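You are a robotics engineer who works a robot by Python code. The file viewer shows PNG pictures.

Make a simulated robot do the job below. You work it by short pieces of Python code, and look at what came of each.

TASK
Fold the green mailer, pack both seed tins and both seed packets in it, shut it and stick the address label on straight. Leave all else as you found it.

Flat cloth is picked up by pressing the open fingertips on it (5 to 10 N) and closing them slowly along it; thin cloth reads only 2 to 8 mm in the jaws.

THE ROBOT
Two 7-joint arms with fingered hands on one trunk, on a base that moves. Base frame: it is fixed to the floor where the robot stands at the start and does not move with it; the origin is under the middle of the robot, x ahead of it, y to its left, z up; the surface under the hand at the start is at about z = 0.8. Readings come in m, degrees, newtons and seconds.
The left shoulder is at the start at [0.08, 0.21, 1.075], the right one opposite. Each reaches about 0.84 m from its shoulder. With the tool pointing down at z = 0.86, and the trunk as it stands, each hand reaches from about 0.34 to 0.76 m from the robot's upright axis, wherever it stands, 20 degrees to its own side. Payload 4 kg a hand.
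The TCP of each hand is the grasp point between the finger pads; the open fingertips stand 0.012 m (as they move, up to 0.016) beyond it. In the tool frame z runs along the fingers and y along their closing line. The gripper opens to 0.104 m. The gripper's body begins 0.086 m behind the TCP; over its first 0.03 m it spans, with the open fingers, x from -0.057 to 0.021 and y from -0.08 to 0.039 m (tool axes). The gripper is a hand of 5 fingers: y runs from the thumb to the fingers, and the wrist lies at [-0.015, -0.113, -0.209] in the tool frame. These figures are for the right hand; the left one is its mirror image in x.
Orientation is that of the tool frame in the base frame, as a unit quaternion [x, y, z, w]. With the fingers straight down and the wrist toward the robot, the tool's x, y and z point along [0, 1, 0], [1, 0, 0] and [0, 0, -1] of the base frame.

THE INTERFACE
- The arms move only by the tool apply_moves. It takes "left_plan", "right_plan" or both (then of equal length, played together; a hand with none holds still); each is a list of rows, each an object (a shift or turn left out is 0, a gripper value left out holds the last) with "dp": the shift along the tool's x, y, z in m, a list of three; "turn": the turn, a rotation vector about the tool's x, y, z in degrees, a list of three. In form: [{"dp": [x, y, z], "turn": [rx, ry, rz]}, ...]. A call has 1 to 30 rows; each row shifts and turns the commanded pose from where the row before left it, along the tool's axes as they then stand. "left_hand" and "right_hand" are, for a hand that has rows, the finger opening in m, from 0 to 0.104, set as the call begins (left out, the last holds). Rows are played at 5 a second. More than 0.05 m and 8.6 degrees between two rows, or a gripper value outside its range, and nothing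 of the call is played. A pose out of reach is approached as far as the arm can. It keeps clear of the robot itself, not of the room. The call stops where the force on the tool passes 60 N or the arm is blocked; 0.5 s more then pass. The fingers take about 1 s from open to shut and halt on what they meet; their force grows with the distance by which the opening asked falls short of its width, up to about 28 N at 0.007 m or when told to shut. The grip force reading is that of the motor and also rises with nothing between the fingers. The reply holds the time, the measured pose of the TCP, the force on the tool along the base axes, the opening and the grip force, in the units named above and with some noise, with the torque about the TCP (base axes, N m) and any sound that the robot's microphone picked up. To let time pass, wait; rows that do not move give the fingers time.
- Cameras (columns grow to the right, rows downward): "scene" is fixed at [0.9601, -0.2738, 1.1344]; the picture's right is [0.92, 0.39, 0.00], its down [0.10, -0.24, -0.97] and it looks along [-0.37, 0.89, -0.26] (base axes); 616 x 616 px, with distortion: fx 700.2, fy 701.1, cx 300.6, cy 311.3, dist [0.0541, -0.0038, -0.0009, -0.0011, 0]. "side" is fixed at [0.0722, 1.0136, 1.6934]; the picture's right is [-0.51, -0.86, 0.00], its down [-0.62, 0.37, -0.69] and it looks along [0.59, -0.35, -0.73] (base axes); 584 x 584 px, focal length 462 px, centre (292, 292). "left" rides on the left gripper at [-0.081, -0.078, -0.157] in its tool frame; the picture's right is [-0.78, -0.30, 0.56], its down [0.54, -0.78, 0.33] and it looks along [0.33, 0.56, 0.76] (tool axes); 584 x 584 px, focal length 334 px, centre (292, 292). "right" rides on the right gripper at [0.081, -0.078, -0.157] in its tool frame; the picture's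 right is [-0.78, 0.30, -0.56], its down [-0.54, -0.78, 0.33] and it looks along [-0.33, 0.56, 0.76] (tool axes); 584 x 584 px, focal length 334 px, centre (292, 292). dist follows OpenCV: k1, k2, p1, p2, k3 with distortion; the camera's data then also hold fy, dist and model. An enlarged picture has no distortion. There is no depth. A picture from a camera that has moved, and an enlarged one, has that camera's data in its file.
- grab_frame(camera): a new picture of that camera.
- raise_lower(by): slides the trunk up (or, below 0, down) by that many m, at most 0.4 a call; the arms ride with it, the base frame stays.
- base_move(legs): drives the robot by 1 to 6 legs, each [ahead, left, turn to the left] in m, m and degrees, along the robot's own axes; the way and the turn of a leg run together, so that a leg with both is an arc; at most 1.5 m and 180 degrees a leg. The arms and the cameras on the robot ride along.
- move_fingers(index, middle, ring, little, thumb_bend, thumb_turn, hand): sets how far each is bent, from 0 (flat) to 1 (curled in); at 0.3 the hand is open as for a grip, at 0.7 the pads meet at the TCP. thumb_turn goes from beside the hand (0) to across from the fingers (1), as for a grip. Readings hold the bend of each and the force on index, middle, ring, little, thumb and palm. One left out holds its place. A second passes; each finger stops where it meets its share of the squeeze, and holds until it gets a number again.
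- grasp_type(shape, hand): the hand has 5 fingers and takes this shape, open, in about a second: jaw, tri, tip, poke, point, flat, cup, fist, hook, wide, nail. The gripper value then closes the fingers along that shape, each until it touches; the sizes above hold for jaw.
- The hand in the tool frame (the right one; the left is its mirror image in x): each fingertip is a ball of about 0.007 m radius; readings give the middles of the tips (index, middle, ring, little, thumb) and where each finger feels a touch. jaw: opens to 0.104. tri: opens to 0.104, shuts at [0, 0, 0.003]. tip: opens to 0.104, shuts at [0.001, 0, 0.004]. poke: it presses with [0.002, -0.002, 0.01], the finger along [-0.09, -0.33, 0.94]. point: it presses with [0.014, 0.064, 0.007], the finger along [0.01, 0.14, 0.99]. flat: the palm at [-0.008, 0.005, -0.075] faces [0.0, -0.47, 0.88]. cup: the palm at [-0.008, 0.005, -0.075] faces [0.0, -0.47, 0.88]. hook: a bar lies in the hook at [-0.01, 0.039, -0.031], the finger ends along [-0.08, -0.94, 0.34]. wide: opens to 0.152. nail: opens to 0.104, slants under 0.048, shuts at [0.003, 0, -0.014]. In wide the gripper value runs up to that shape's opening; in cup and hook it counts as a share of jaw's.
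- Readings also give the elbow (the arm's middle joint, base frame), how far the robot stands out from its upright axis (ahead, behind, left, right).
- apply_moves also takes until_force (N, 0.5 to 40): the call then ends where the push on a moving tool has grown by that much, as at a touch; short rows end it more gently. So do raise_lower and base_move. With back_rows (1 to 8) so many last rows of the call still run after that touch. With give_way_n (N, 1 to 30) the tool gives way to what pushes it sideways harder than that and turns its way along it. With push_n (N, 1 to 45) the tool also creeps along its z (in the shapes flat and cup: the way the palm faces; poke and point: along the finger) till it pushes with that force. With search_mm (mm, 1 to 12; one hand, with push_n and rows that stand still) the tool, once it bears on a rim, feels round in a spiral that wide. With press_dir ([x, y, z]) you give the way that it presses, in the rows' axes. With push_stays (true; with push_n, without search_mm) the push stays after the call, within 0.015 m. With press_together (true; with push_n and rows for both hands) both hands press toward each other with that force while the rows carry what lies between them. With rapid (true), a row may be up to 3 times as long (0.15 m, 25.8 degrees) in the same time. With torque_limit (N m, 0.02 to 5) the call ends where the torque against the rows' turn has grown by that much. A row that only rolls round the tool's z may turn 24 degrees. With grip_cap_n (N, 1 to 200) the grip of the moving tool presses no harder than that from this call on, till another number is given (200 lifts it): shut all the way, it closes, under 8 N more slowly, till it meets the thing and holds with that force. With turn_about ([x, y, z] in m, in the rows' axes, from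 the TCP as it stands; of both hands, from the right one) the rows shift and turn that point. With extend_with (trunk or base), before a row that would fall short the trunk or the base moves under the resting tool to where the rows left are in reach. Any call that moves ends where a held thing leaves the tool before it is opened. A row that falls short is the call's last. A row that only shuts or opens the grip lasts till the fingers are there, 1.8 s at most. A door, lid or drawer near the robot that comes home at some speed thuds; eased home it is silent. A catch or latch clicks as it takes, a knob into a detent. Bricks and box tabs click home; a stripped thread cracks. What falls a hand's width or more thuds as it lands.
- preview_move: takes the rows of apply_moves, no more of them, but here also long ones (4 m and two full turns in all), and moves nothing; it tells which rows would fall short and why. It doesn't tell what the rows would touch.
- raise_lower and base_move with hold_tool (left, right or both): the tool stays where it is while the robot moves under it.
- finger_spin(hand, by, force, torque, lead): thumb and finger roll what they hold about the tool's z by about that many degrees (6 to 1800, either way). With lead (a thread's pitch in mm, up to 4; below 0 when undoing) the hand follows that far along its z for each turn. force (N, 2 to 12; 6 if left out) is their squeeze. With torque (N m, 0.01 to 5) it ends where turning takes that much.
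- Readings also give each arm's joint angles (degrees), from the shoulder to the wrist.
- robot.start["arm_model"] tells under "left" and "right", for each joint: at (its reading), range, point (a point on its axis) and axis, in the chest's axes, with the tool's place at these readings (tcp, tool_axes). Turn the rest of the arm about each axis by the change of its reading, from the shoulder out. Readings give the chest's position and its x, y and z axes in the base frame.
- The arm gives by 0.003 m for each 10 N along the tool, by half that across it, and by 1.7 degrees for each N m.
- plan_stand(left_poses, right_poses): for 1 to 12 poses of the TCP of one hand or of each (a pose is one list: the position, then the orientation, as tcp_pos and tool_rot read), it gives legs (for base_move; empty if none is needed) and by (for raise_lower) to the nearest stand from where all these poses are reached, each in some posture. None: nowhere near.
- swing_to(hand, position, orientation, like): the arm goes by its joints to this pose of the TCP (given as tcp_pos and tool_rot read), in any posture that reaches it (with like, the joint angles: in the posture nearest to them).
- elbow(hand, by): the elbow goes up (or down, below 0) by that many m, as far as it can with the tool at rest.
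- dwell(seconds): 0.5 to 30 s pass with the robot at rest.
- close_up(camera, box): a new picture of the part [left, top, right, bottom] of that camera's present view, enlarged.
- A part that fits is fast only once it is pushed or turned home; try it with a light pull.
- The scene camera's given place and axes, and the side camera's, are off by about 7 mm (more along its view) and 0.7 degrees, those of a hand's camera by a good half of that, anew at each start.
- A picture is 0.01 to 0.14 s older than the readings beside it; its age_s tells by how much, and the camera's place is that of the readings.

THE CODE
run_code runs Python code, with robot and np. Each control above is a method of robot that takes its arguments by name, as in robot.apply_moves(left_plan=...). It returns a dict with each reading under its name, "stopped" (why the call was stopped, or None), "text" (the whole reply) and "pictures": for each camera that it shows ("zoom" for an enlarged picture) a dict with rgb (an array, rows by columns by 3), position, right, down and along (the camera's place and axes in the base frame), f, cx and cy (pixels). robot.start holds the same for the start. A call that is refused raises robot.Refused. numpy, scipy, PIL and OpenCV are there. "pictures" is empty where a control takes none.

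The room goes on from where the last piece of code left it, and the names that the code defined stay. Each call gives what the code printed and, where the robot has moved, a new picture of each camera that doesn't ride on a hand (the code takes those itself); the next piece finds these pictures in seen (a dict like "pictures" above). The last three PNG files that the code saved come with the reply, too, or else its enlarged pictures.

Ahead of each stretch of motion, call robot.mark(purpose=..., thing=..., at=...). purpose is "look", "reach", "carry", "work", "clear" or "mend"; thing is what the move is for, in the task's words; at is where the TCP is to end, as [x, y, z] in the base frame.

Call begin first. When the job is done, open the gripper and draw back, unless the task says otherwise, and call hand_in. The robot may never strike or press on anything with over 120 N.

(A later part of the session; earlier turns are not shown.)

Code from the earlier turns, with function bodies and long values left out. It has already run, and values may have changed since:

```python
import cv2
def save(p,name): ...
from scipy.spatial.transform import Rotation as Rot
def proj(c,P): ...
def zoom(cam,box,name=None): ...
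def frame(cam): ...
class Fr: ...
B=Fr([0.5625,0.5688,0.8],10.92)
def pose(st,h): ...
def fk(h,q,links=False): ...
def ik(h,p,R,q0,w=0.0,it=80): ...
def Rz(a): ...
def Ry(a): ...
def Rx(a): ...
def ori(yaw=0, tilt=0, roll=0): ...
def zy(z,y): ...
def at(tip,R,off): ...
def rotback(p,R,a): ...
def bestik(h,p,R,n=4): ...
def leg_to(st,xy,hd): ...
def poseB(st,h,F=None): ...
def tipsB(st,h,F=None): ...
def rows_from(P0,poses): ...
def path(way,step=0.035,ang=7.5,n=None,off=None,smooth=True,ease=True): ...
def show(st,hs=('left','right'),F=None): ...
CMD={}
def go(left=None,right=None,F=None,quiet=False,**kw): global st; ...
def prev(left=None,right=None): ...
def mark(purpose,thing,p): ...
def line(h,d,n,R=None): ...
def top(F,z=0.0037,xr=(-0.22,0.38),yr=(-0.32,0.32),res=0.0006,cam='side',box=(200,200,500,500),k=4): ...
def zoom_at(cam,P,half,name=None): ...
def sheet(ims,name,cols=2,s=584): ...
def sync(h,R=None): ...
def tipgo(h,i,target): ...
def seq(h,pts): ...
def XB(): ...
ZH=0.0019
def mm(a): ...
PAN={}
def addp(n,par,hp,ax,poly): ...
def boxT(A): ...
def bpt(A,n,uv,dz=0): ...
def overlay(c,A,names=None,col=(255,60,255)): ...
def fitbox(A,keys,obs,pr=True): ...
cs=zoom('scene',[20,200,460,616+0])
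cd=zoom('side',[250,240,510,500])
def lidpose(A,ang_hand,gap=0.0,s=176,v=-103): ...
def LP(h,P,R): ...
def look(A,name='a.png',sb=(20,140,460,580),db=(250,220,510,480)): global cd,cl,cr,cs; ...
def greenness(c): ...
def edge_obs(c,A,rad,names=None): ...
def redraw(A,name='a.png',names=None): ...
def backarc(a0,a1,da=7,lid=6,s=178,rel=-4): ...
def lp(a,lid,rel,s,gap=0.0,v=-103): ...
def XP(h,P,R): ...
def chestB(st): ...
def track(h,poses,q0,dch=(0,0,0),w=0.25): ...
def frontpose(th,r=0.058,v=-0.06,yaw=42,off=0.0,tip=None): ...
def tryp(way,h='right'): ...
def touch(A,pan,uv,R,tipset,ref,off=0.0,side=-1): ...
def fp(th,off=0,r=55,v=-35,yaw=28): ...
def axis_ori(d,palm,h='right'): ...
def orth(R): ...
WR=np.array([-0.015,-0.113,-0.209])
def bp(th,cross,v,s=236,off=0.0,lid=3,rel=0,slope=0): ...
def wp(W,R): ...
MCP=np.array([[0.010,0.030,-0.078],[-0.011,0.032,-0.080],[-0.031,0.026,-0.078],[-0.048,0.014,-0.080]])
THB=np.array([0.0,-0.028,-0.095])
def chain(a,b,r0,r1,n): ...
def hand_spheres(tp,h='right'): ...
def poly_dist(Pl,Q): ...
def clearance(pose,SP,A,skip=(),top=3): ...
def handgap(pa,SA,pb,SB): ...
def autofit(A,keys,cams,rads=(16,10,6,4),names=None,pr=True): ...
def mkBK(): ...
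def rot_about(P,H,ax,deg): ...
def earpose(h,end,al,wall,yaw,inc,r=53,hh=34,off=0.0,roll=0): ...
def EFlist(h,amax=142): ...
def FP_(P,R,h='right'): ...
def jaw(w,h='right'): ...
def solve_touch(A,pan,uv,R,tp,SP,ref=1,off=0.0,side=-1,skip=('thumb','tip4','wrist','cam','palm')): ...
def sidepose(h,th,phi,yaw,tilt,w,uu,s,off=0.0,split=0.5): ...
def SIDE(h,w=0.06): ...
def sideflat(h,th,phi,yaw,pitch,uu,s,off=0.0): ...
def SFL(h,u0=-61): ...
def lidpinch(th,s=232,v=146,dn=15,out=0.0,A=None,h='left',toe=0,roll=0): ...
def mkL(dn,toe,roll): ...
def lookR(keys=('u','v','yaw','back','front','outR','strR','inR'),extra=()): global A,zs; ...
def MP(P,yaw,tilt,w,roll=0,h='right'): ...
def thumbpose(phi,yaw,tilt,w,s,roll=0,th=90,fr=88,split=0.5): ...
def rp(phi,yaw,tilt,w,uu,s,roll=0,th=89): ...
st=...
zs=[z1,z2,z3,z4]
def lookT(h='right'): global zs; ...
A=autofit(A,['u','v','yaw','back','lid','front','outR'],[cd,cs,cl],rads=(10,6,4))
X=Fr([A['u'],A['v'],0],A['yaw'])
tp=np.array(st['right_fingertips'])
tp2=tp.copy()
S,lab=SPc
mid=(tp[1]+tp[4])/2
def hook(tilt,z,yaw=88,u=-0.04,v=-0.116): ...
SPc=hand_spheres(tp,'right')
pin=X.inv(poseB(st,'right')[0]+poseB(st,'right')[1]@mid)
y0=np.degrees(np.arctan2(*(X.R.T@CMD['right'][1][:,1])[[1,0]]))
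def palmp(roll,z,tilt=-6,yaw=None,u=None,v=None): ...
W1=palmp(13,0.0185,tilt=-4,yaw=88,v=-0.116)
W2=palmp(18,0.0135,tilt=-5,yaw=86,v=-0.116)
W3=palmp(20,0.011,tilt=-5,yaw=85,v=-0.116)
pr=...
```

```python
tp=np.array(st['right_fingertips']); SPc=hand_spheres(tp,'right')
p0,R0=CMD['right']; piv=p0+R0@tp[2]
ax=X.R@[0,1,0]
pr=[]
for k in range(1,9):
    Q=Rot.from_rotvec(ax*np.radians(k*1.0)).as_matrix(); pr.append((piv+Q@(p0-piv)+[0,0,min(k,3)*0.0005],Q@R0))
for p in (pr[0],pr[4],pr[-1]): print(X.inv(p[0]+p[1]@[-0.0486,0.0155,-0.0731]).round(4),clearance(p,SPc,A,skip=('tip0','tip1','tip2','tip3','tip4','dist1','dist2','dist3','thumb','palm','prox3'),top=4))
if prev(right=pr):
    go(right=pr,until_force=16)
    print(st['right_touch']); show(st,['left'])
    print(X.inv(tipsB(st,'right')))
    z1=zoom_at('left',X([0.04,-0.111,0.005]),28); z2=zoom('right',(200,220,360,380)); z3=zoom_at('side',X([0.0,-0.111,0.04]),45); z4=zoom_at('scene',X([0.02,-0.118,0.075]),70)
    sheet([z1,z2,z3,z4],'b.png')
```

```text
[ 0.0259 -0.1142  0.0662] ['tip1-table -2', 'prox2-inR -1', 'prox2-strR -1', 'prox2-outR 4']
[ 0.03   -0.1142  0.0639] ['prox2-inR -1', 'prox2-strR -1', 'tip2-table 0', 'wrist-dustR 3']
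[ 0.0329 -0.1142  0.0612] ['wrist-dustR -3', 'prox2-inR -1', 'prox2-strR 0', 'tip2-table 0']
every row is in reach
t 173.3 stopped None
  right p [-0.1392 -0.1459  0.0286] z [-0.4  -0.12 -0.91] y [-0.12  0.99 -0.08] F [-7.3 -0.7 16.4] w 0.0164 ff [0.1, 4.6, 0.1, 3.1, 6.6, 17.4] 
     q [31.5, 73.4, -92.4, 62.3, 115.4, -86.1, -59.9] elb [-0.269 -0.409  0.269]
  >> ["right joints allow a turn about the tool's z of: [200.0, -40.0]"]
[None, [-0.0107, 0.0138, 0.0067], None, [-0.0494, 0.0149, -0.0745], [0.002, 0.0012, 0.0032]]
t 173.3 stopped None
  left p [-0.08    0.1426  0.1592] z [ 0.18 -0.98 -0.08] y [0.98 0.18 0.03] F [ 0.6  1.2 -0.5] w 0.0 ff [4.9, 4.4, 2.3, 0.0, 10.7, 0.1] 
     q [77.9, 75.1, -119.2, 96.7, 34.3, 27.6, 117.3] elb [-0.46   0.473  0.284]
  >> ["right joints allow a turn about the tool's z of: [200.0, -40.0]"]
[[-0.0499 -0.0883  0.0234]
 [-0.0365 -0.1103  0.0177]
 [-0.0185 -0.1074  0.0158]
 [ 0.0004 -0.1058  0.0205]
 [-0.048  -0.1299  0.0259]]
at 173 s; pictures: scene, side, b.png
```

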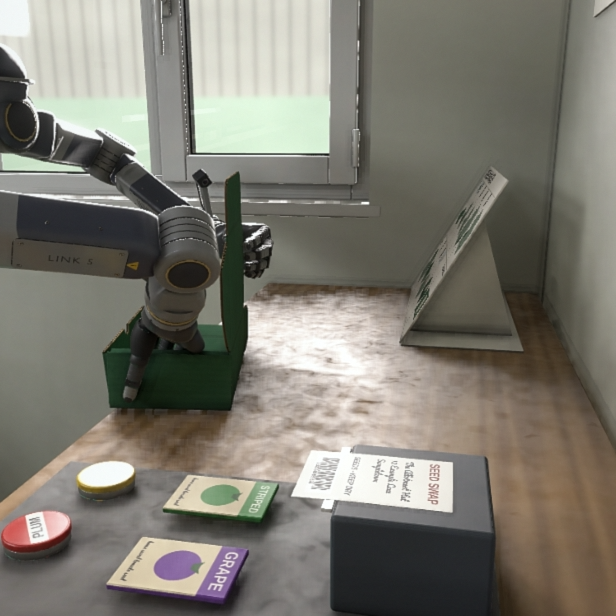

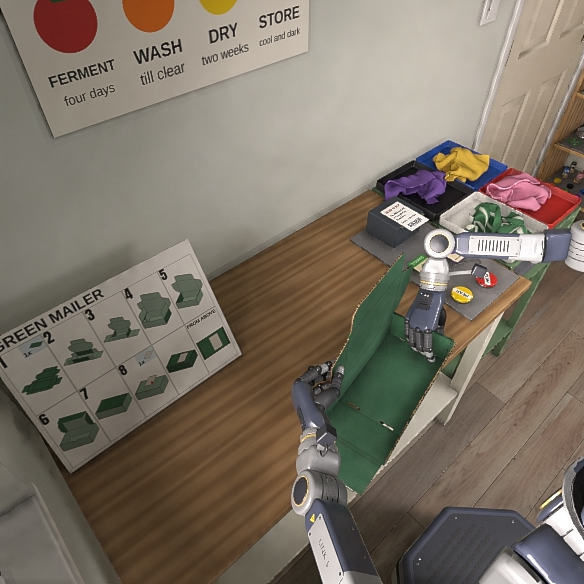

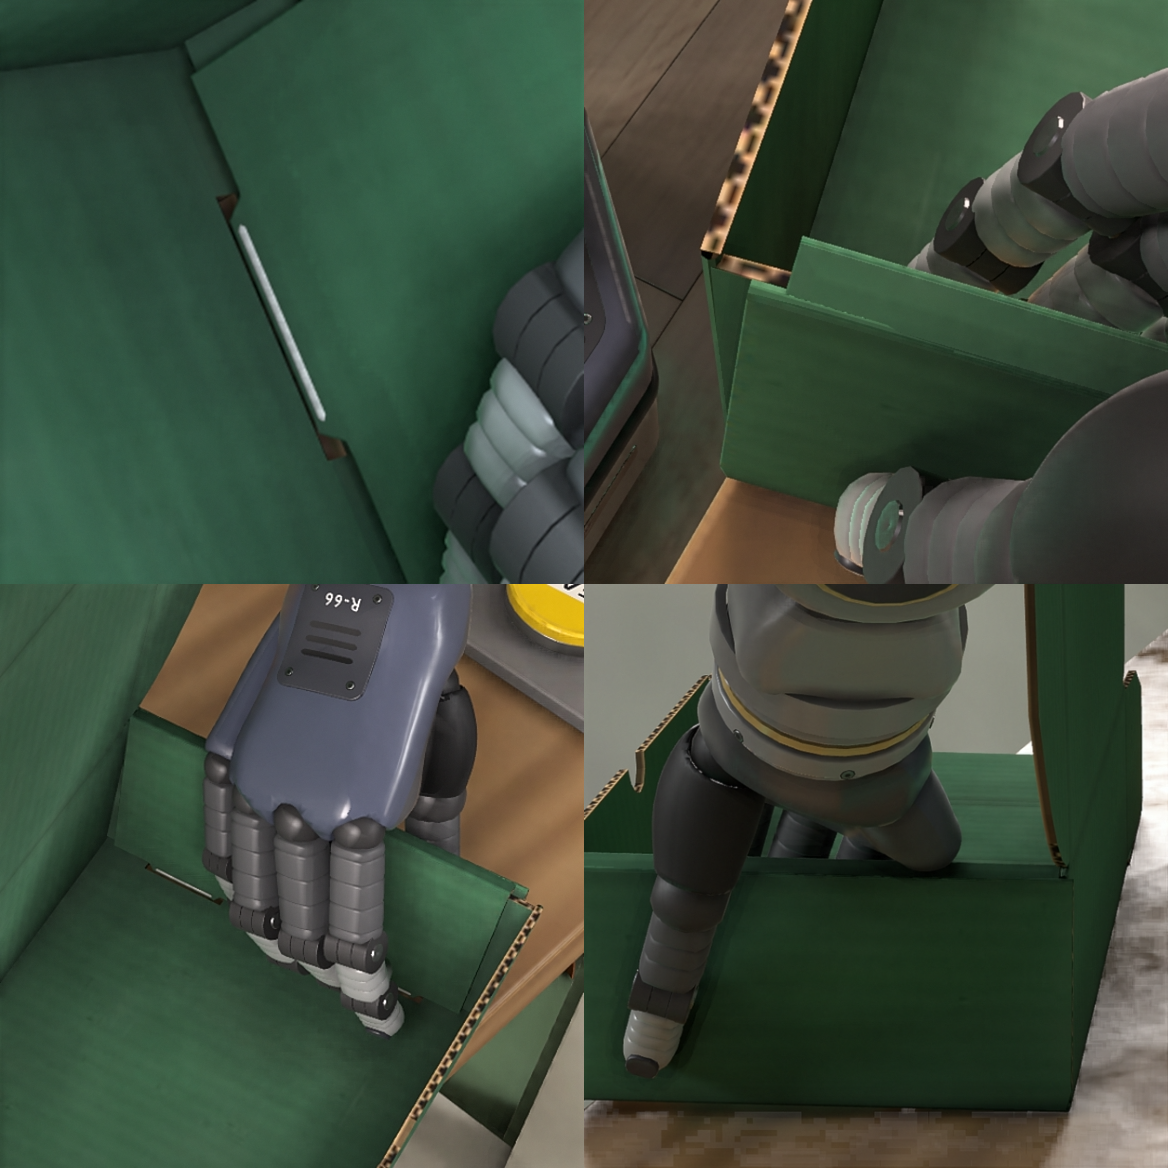

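```python
look(None,'a.png',(0,180,360,540),(340,250,500,410))
A=autofit(A,['u','v','yaw','tip','back','lid','front','outR'],[cd,cs,cl],rads=(10,6,4))
X=Fr([A['u'],A['v'],0],A['yaw'])
z1=zoom_at('left',X([0.035,-0.115,0.075]),28); z2=zoom('right',(215,270,285,340)); z3=zoom_at('side',X([0.035,-0.115,0.075]),20); z4=zoom_at('scene',X([0.04,-0.118,0.075]),28)
sheet([z1,z2,z3,z4],'b.png')
print(st['right_wrist_torque'],st['right_contact_force'])
print(X.inv(tipsB(st,'right')))
p,R=poseB(st,'right'); print([None if t is None else X.inv(p+R@np.array(t)).round(4) for t in st['right_touch']])
```

```text
fit u=-0.1231(0.5) v=-0.0136(0.9) yaw=12.6(0.1) tip=-0.5(0.2) back=90.6(0.5) lid=-0.4(0.6) front=84.2(0.6) outR=85.9(1.0) n 226 med 0.75
[0.9, -1.72, 0.26] [-7.0, -2.1, 16.4]
[[-0.0485 -0.0872  0.0234]
 [-0.0359 -0.1096  0.0177]
 [-0.0178 -0.1074  0.0158]
 [ 0.0011 -0.1064  0.0205]
 [-0.0481 -0.1287  0.0259]]
[None, array([-0.0364, -0.1134,  0.017 ]), None, array([ 0.0327, -0.1146,  0.0746]), array([-0.0477, -0.1242,  0.0264])]
at 173 s; pictures: a.png, b.png
```

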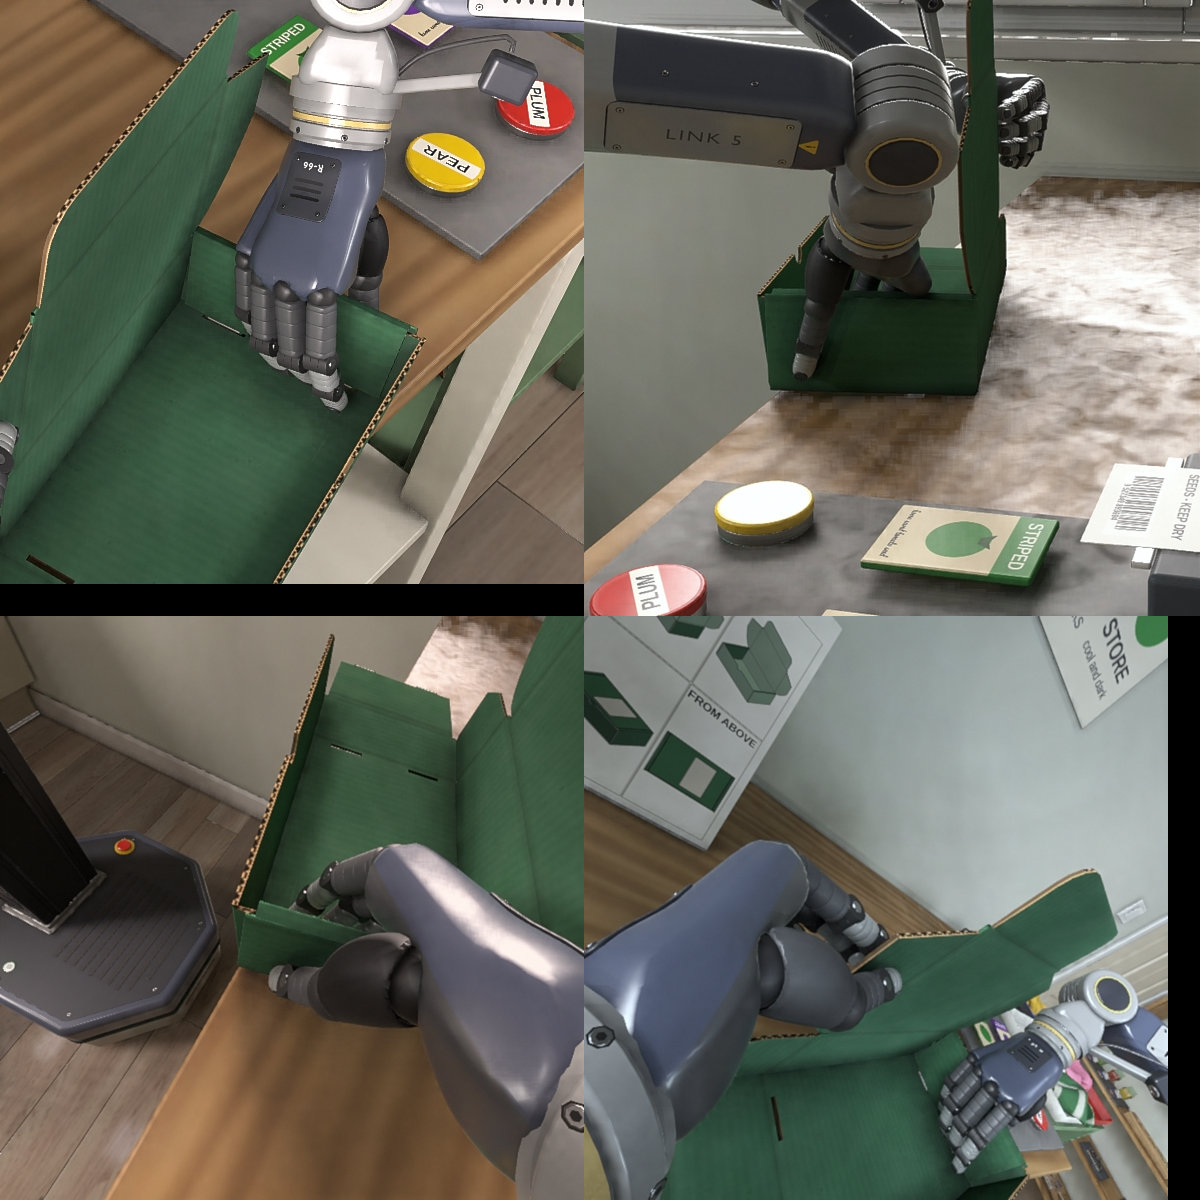

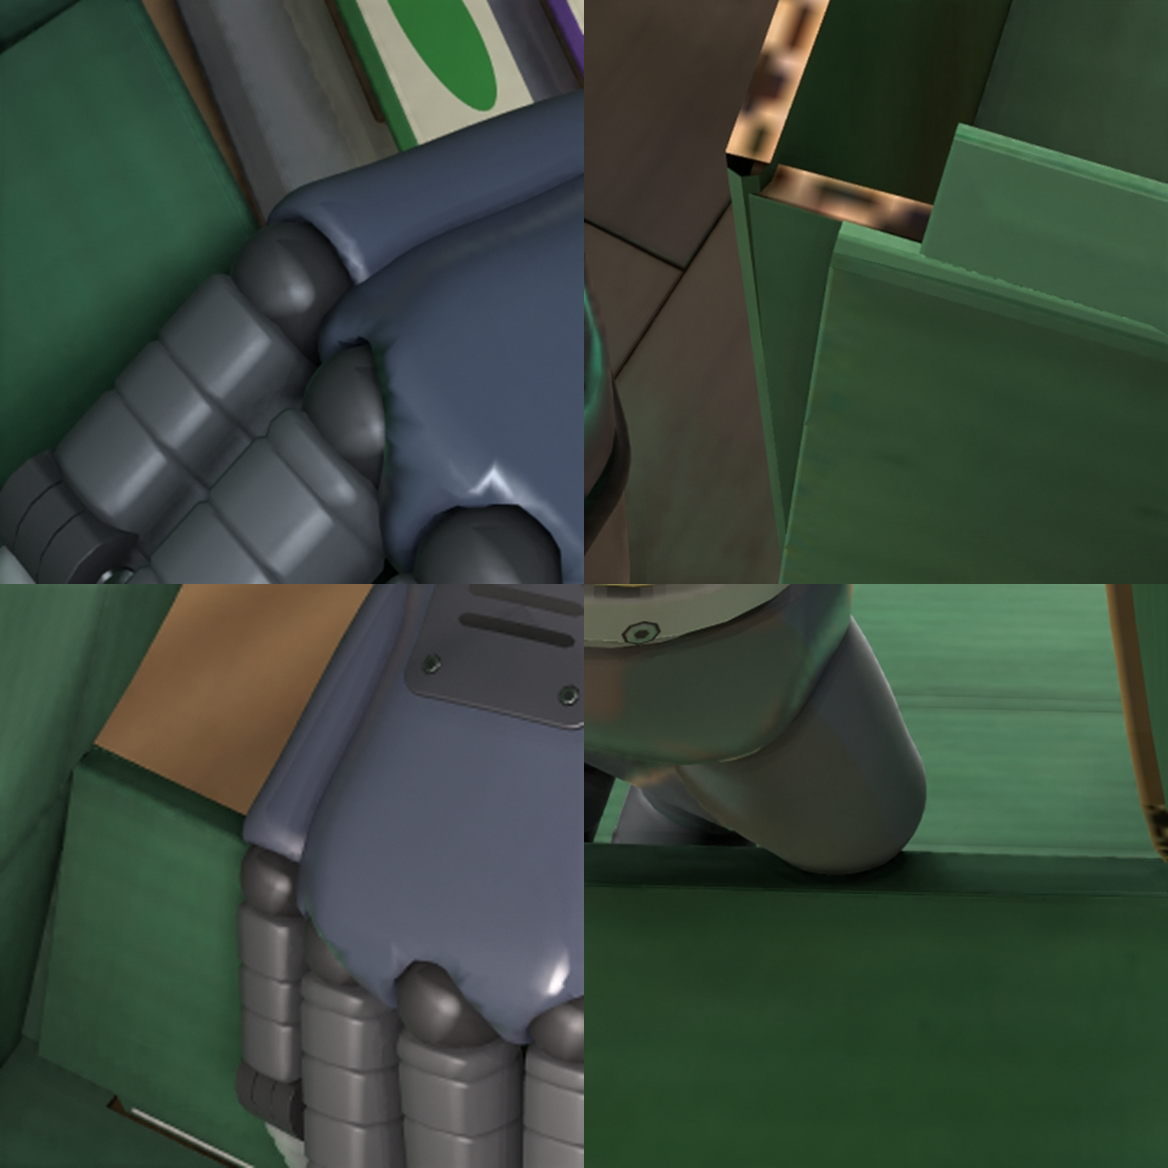

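```python
z1=zoom_at('left',X([0.04,-0.111,0.004]),20); z3=zoom_at('side',X([0.04,-0.111,0.004]),14)
z5=zoom_at('right',X([0.04,0.111,0.004]),24); z6=zoom_at('side',X([0.04,0.111,0.004]),16)
def plane(c,z=0.0035,ur=(0.015,0.075),vr=(-0.125,-0.095),res=0.00006):
    us=np.arange(ur[0],ur[1],res); vs=np.arange(vr[0],vr[1],res)
    V,U=np.meshgrid(vs,us,indexing='ij'); P=X(np.stack([U,V,np.full_like(U,z)],-1)); uv=proj(c,B(P)).astype(np.float32)
    im=cv2.remap(np.ascontiguousarray(c['rgb']).astype(np.uint8),uv[...,0]-0.5,uv[...,1]-0.5,cv2.INTER_CUBIC)
    im=np.clip(im.astype(float)*1.9,0,255).astype(np.uint8)
    for v in np.arange(np.ceil(vr[0]*1000),vr[1]*1000,1):
        i=int((v/1000-vr[0])/res); cv2.line(im,(0,i),(14 if v%5 else 30,i),(255,255,0),1)
        if v%5==0: cv2.putText(im,'%d'%v,(32,i+4),0,0.45,(255,255,0),1)
    for u in np.arange(np.ceil(ur[0]*200)*5,ur[1]*1000,5):
        j=int((u/1000-ur[0])/res); cv2.line(im,(j,0),(j,10),(255,255,0),1); cv2.putText(im,'%d'%u,(j-8,24),0,0.4,(255,255,0),1)
    return im
save(np.vstack([plane(z1),plane(z3)]),'a.png')
save(np.vstack([plane(z6,vr=(0.095,0.125)),plane(zoom_at('left',X([0.04,0.111,0.004]),40),vr=(0.095,0.125))]),'b.png')
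for c in (z1,z3):
    d=X.inv(B.inv(c['position']))-[0.04,-0.111,0.0035]; print(d, d[1]/d[2], d[0]/d[2])
```

```text
[-0.0403  0.4089  0.2445] 1.6721948675833742 -0.164716777955025
[-0.1885  0.7016  0.8923] 0.7862635451768453 -0.2112534808142171
at 173 s; pictures: a.png, b.png
```

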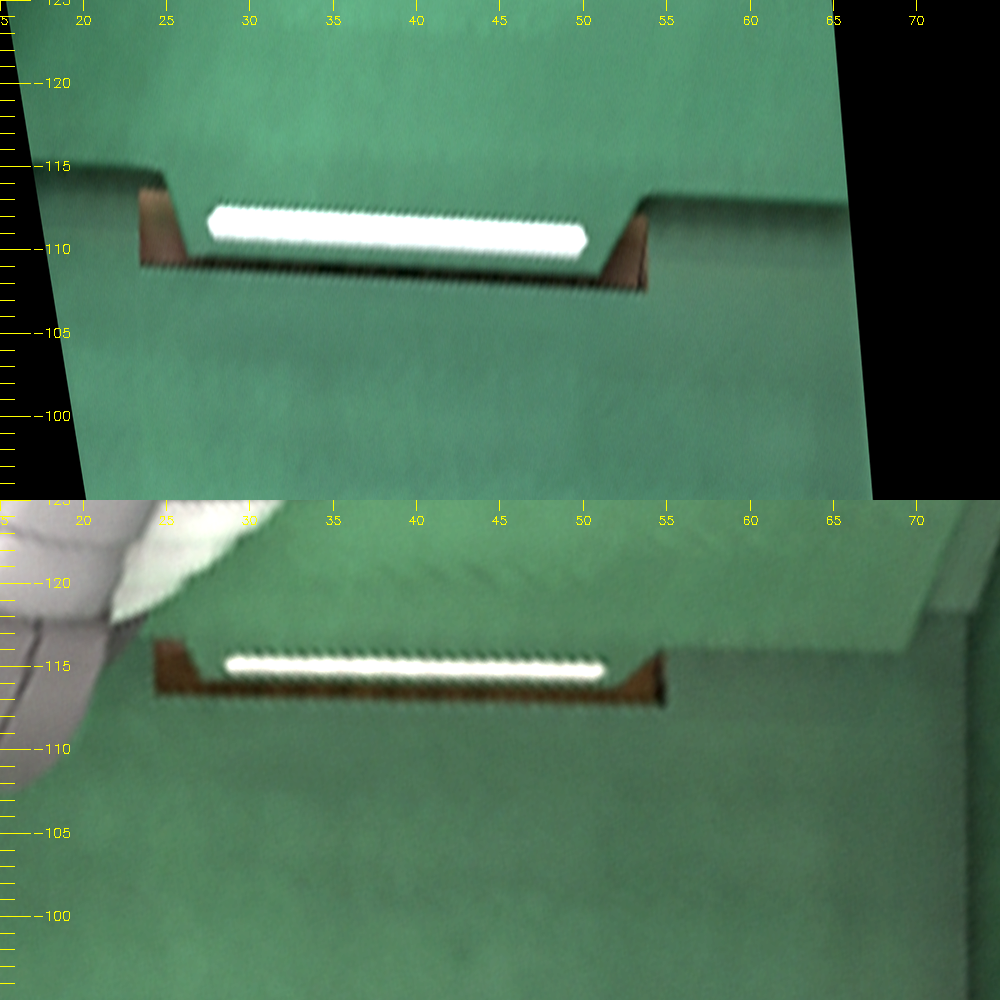

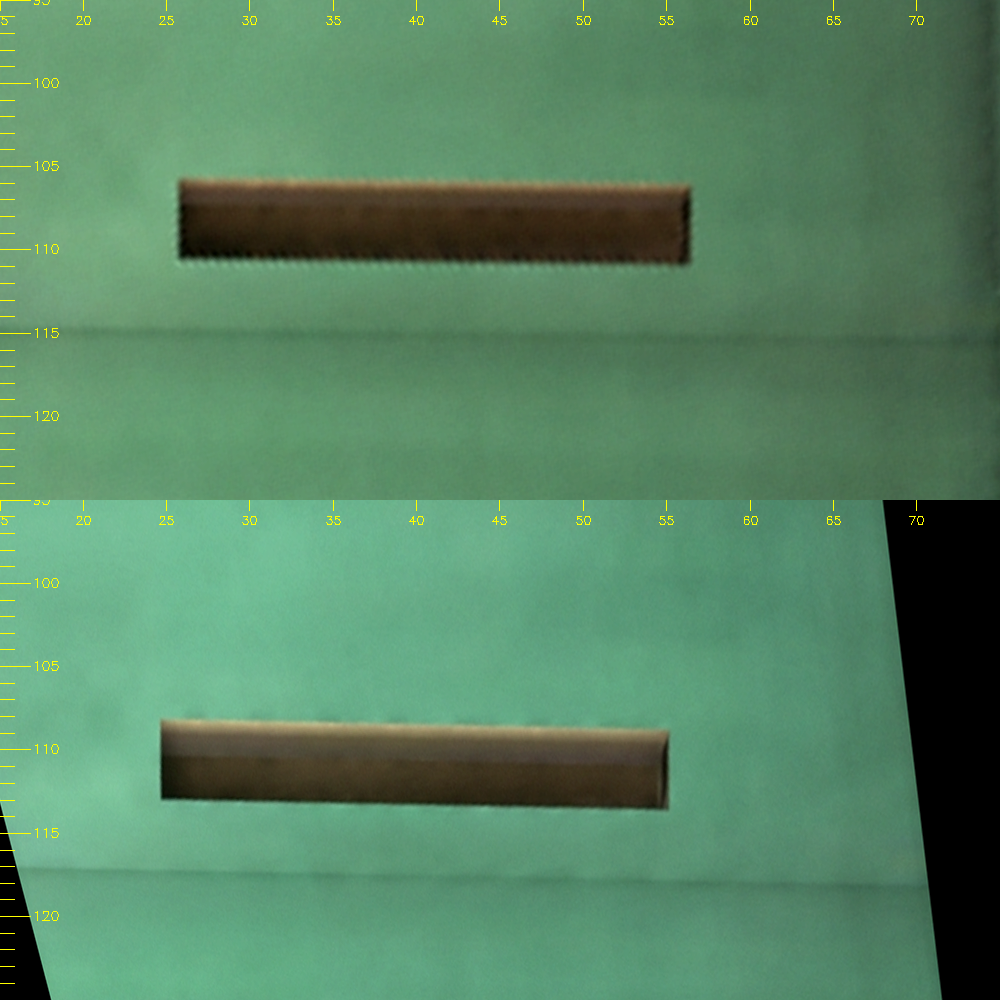

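```python
go(right=line('right',X.R@[-0.002,0.001,-0.006],6),until_force=15,grip_cap_n=10)
print(st['right_touch']); show(st,['left'])
print(X.inv(tipsB(st,'right')))
z1=zoom_at('left',X([0.04,-0.111,0.004]),20); z3=zoom_at('side',X([0.04,-0.111,0.004]),14)
save(np.vstack([plane(z1),plane(z3)]),'a.png')
z2=zoom('right',(215,260,295,340)); z4=zoom_at('scene',X([0.0,-0.118,0.05]),75)
sheet([z2,z4],'b.png')
```

```text
t 174.7 stopped None
  right p [-0.1407 -0.1439  0.0254] z [-0.39 -0.12 -0.91] y [-0.12  0.99 -0.08] F [-6.7 -1.9 23.6] w 0.01 ff [0.0, 5.7, 0.4, 2.8, 9.8, 24.6] 
     q [32.3, 72.8, -92.4, 63.3, 114.8, -85.1, -60.4] elb [-0.273 -0.409  0.265]
  >> ["right joints allow a turn about the tool's z of: [200.0, -40.0]"]
[None, [-0.0124, 0.0135, 0.0056], [-0.028, 0.0154, 0.0002], [-0.05, 0.0147, -0.0763], [0.0011, 0.0028, 0.0037]]
t 174.7 stopped None
  left p [-0.0808  0.1432  0.1609] z [ 0.18 -0.98 -0.08] y [0.98 0.17 0.03] F [ 1.6  0.2 -0.1] w 0.0 ff [4.3, 4.5, 3.2, 0.1, 11.0, 0.0] 
     q [77.9, 75.1, -119.2, 96.6, 34.3, 27.6, 117.2] elb [-0.46   0.473  0.284]
  >> ["right joints allow a turn about the tool's z of: [200.0, -40.0]"]
[[-0.05   -0.0877  0.0206]
 [-0.0365 -0.1066  0.014 ]
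 [-0.0187 -0.1051  0.0131]
 [ 0.0002 -0.1041  0.0182]
 [-0.0484 -0.1254  0.0219]]
at 175 s; pictures: scene, side, a.png, b.png
```

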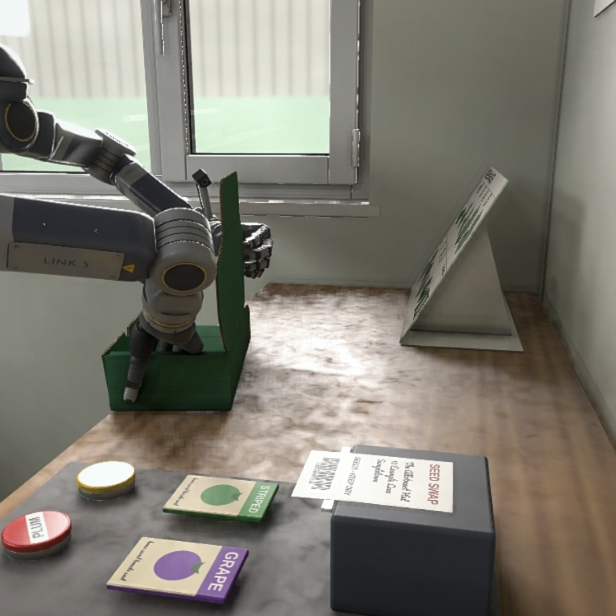

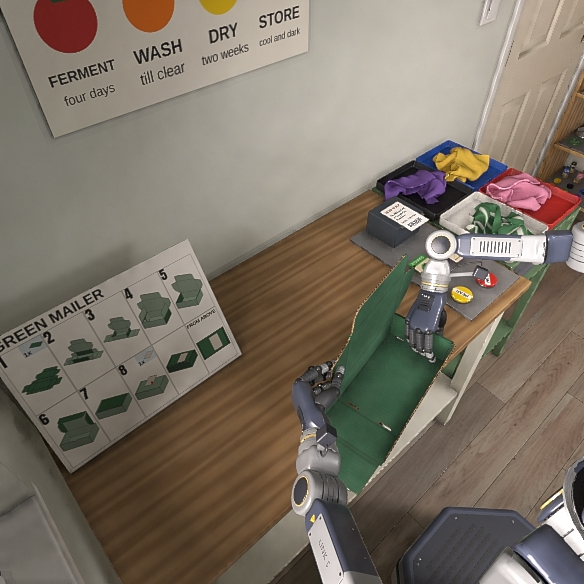

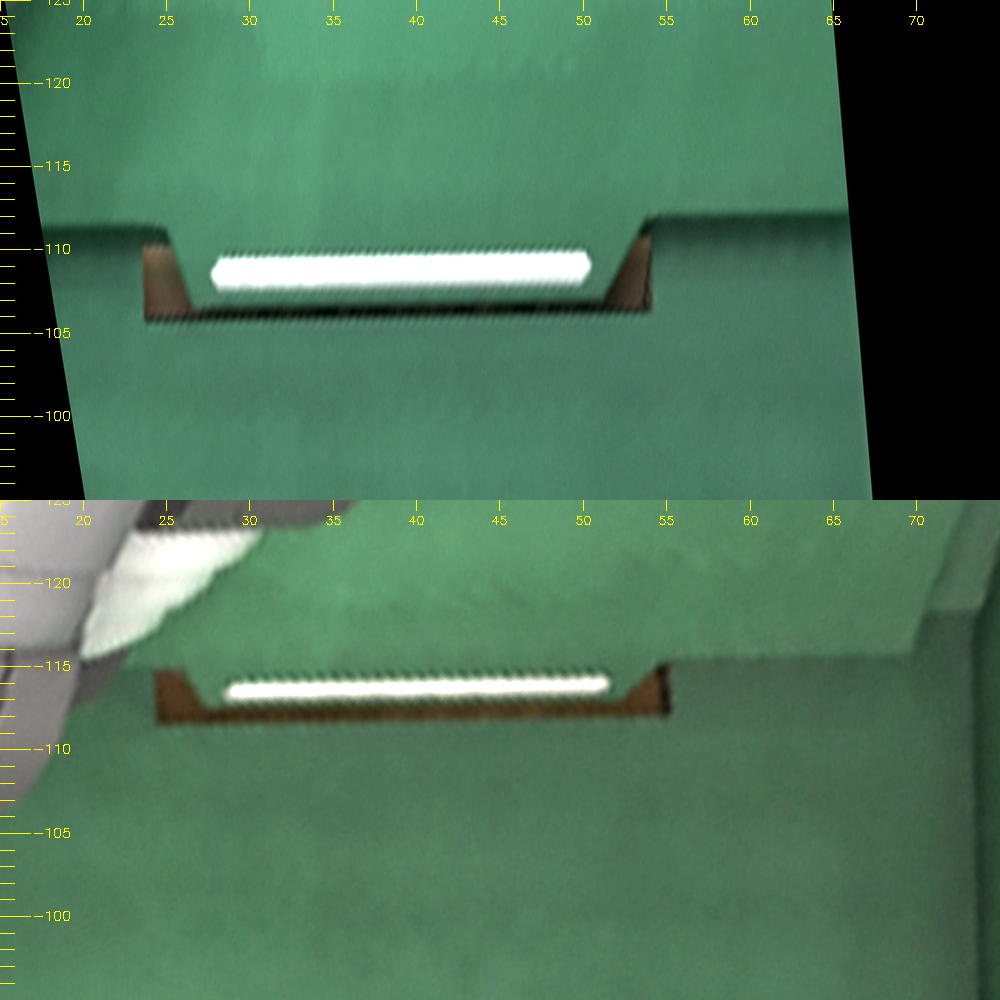

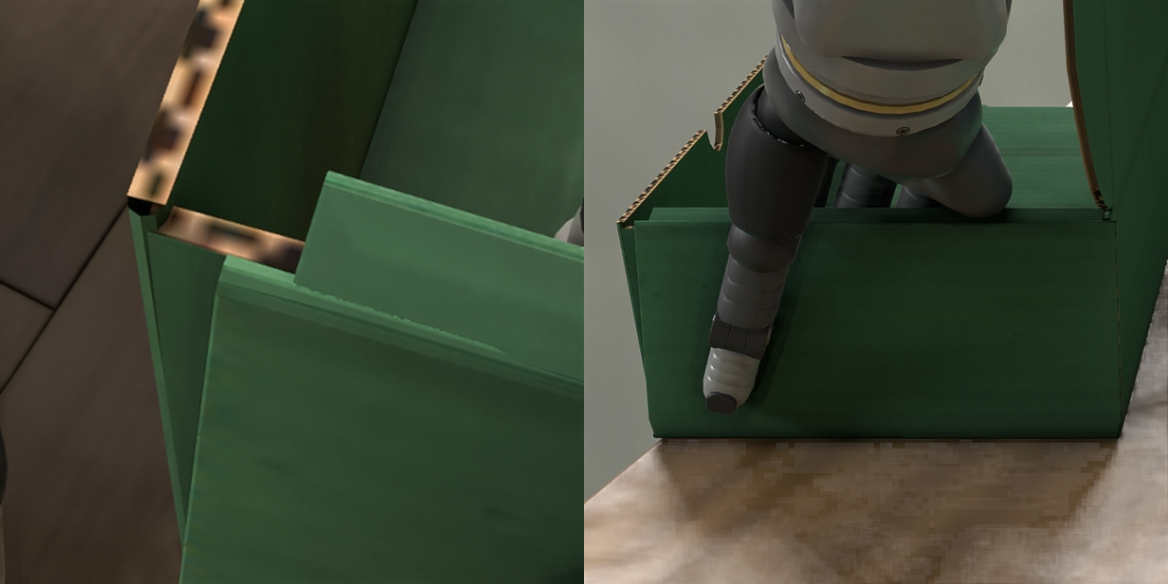

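```python
save(np.vstack([plane(zs[0],vr=(-0.12,-0.09)),plane(zs[2],vr=(-0.12,-0.09))]),'a.png')
# left front ear and wall, unfolded: outline in the wall's plane
def planeP(c,pan,ur,vr,res=0.00012,dz=0,gain=1.6):
    us=np.arange(ur[0],ur[1],res); vs=np.arange(vr[0],vr[1],res)
    U,V=np.meshgrid(us,vs,indexing='ij'); Rn,t=boxT(A)[pan]; P=np.stack([U,V,np.full_like(U,ZH+dz)],-1)@Rn.T+t; uv=proj(c,B(P)).astype(np.float32)
    im=cv2.remap(np.ascontiguousarray(c['rgb']).astype(np.uint8),uv[...,0]-0.5,uv[...,1]-0.5,cv2.INTER_CUBIC)
    im=np.clip(im.astype(float)*gain,0,255).astype(np.uint8)
    pts=np.c_[(PAN[pan][3][:,1]-vr[0])/res,(PAN[pan][3][:,0]-ur[0])/res]
    cv2.polylines(im,[np.round(pts*16).astype(np.int32)],True,(255,60,255),1,cv2.LINE_AA,4)
    return im
look(None,'c.png',(0,180,360,540),(340,250,500,410))
A=autofit(A,['u','v','yaw','back','lid','front','outR'],[cd,cs,cl,cr],rads=(10,6,4))
X=Fr([A['u'],A['v'],0],A['yaw'])
zl=zoom_at('left',bpt(A,'earBL',(110,140)),110); zd=zoom_at('side',bpt(A,'earBL',(110,140)),35)
save(np.hstack([planeP(zl,'earBL',(0.07,0.155),(0.10,0.19),res=0.00015,dz=0.001),planeP(zd,'earBL',(0.07,0.155),(0.10,0.19),res=0.00015,dz=0.001)]),'b.png')
```

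```text
fit u=-0.1207(0.4) v=-0.0157(0.5) yaw=11.8(0.1) back=91.7(0.5) lid=-0.2(0.6) front=84.4(0.4) outR=91.5(0.6) n 279 med 0.77
at 175 s; pictures: a.png, c.png, b.png
```

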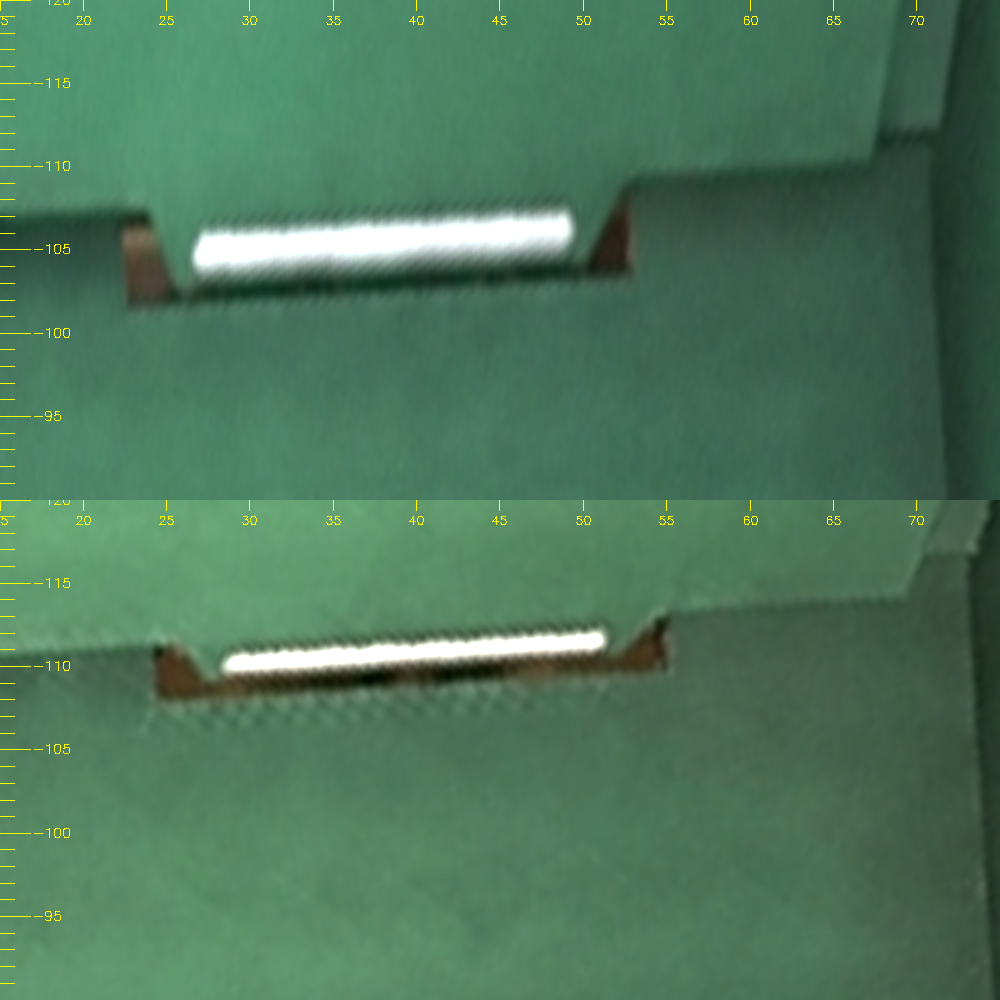

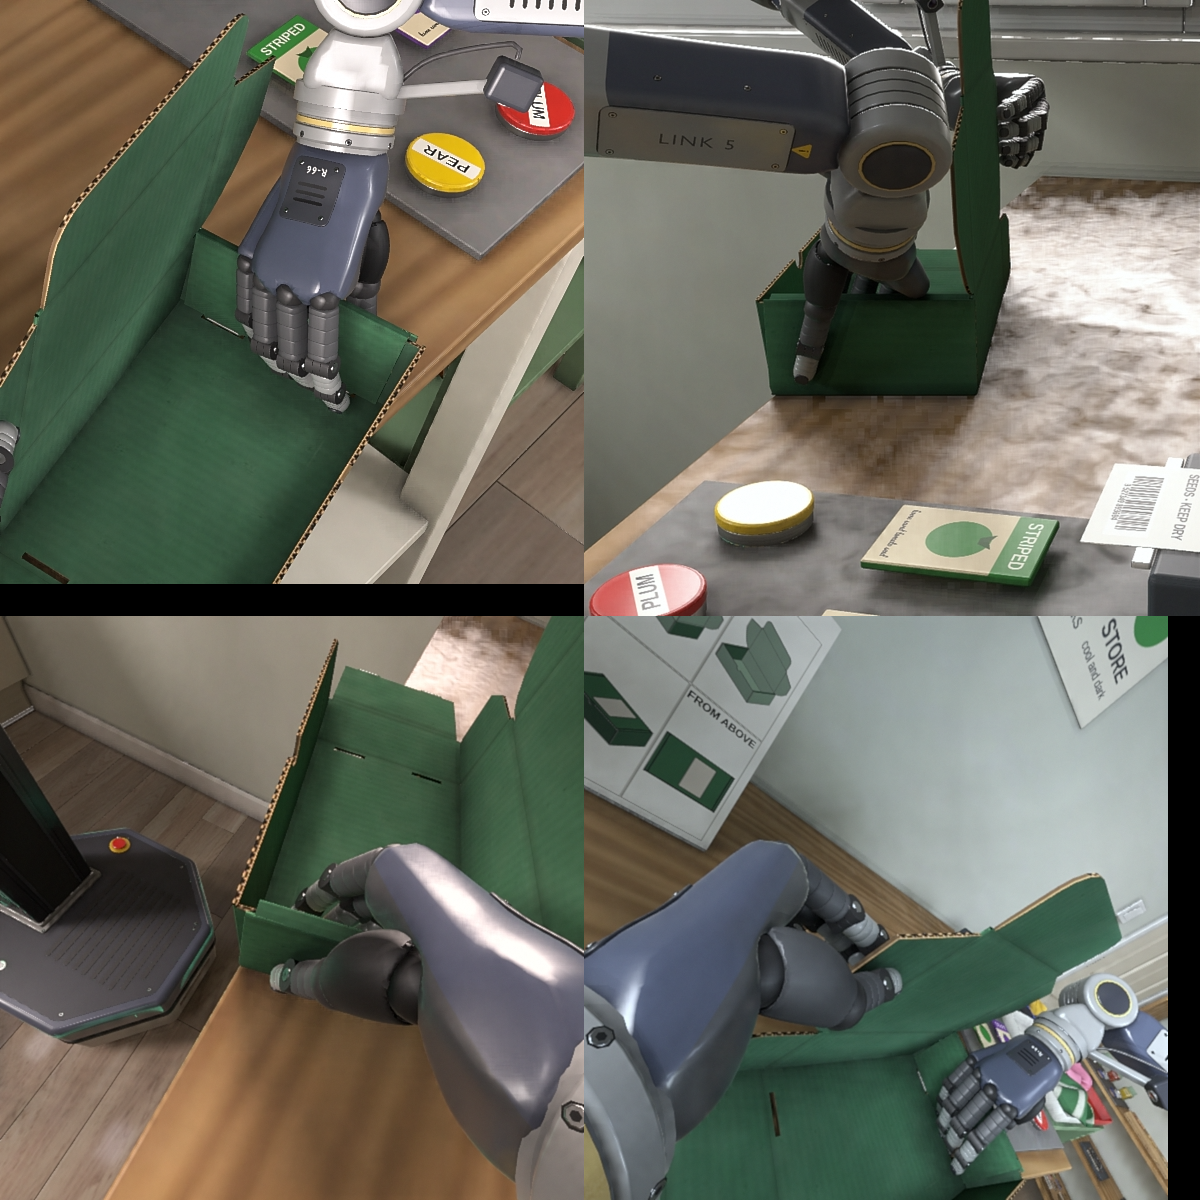

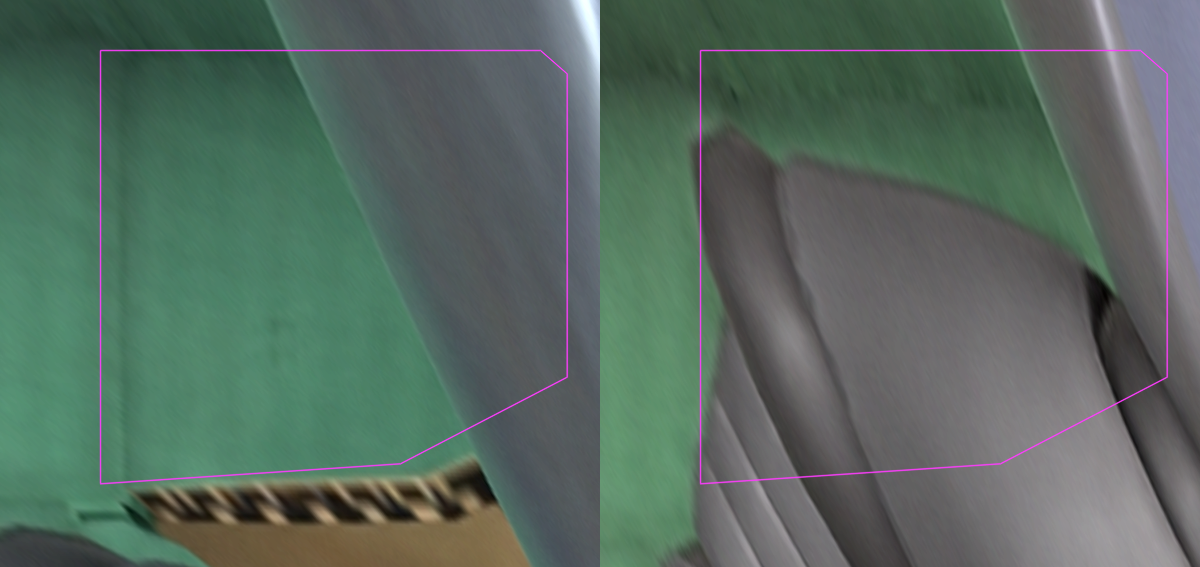

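```python
print(st['text'])
print([k for k in robot.start.keys()])
print([a for a in dir(robot) if not a.startswith('__')])
```

```text
time: 174.7
left_tcp_pos: [0.456, 0.6941, 0.9609]
left_tool_rot: [0.426, 0.6, -0.375, 0.565]
left_contact_force: [1.5, 0.5, -0.1]
left_wrist_torque: [0.04, -0.09, -0.02]
left_width: 0.0
left_gripper_force: 9.9
left_shape: jaw
left_bend: [0.7, 0.7, 0.71, 0.72, 0.7, 1.0]
left_finger forces: [4.3, 4.5, 3.2, 0.1, 11.0, 0.0]
left_fingertips: [[-0.006, 0.0056, 0.0059], [0.0108, 0.0051, 0.0051], [0.0274, 0.0034, 0.0011], [0.0432, 0.0035, -0.0121], [-0.0008, -0.01, 0.003]]
left_touch: [[-0.0062, 0.0, 0.0046], [0.0097, 0.0, 0.0052], [0.028, -0.001, 0.0016], -, [-0.0007, -0.0027, 0.0028]]
left_joint angles: [77.9, 75.1, -119.2, 96.6, 34.3, 27.6, 117.2]
left_elbow: [0.0207, 0.9462, 1.0844]
right_tcp_pos: [0.4516, 0.4008, 0.8254]
right_tool_rot: [-0.143, 0.968, -0.068, -0.195]
right_contact_force: [-6.2, -3.1, 23.6]
right_wrist_torque: [1.11, -2.25, 0.32]
right_width: 0.01
right_gripper_force: 9.7
right_shape: jaw
right_bend: [0.48, 0.6, 0.59, 0.59, 0.32, 1.0]
right_finger forces: [0.0, 5.7, 0.4, 2.8, 9.8, 24.6]
right_fingertips: [[0.0064, 0.0353, 0.0051], [-0.0108, 0.0184, 0.0062], [-0.0272, 0.0218, -0.0002], [-0.0422, 0.0243, -0.0125], [0.0008, -0.0021, 0.0043]]
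right_touch: [-, [-0.0124, 0.0135, 0.0056], [-0.028, 0.0154, 0.0002], [-0.05, 0.0147, -0.0763], [0.0011, 0.0028, 0.0037]]
right_joint angles: [32.3, 72.8, -92.4, 63.3, 114.8, -85.1, -60.4]
right_elbow: [0.3725, 0.1151, 1.0647]
right joints allow a turn about the tool's z of: [200.0, -40.0]
trunk travel left (down, up): [-0.526, 0.314]
robot x, y, heading: [-0.0035, 0.4275, 11.1]
stands out: [0.606, 0.27, 0.565, 0.447]
chest position: [-0.0063, 0.4287, 1.152]
chest axes: [[0.9809, 0.1944, 0.0007], [-0.1944, 0.9809, -0.0008], [-0.0008, 0.0006, 1.0]]
['stopped', 'text', 'time', 'left_tcp_pos', 'left_tool_rot', 'left_contact_force', 'left_wrist_torque', 'left_width', 'left_gripper_force', 'left_shape', 'left_bend', 'left_finger forces', 'left_fingertips', 'left_joint angles', 'left_elbow', 'right_tcp_pos', 'right_tool_rot', 'right_contact_force', 'right_wrist_torque', 'right_width', 'right_gripper_force', 'right_shape', 'right_bend', 'right_finger forces', 'right_fingertips', 'right_joint angles', 'right_elbow', 'trunk travel left (down, up)', 'robot x, y, heading', 'stands out', 'chest position', 'chest axes', 'pictures', 'arm_model']
['Refused', '_answer', '_n', 'start']
at 175 s; pictures: none, as the robot has not moved
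```

```python
KNOWN=set(st.keys())|{'left_touch','right_touch',"left joints allow a turn about the tool's z of"}
_show=show
def show(st,hs=('left','right'),F=None):
    F=F or B
    print('t',st['time'],'stopped',st['stopped'])
    for h in hs:
        p,R=poseB(st,h,F)
        print(' ',h,'p',p,'z',R[:,2].round(2),'y',R[:,1].round(2),'F',(F.R.T@np.array(st[h+'_contact_force'])).round(1),'w',st[h+'_width'],'ff',st[h+'_finger forces'],'\n     q',st[h+'_joint angles'],'elb',F.inv(st[h+'_elbow']).round(3))
    ex=[l for l in st['text'].split('\n') if l.split(':')[0] not in KNOWN or 'click' in l or 'sound' in l]
    if ex: print('  >>',ex)
mark('work','green mailer (check right tabs)',CMD['right'][0])
go(right=line('right',[0,0,0.005],2),right_hand=0.04)
print(st['right_touch'])
print(X.inv(tipsB(st,'right')))
z1=zoom_at('left',X([0.04,-0.111,0.004]),20); z3=zoom_at('side',X([0.04,-0.111,0.004]),14)
save(np.vstack([plane(z1),plane(z3)]),'a.png')
z2=zoom_at('side',X([0.0,-0.111,0.04]),45); z4=zoom_at('scene',X([0.0,-0.118,0.05]),75)
sheet([z2,z4],'b.png')
```

```text
t 175.6 stopped None
  right p [-0.1411 -0.1445  0.0274] z [-0.41 -0.12 -0.91] y [-0.11  0.99 -0.08] F [-4.3  0.4 16.7] w 0.0316 ff [0.0, 0.0, 0.0, 1.5, 0.0, 15.4] 
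     q [32.0, 72.9, -92.2, 62.8, 115.2, -86.0, -59.5] elb [-0.271 -0.405  0.263]
[None, None, None, [-0.0502, 0.0147, -0.0761], None]
[[-0.0498 -0.0788  0.0219]
 [-0.0348 -0.0975  0.0151]
 [-0.0186 -0.0969  0.0128]
 [ 0.0009 -0.0968  0.0179]
 [-0.0487 -0.1344  0.0251]]
at 176 s; pictures: scene, side, a.png, b.png
```

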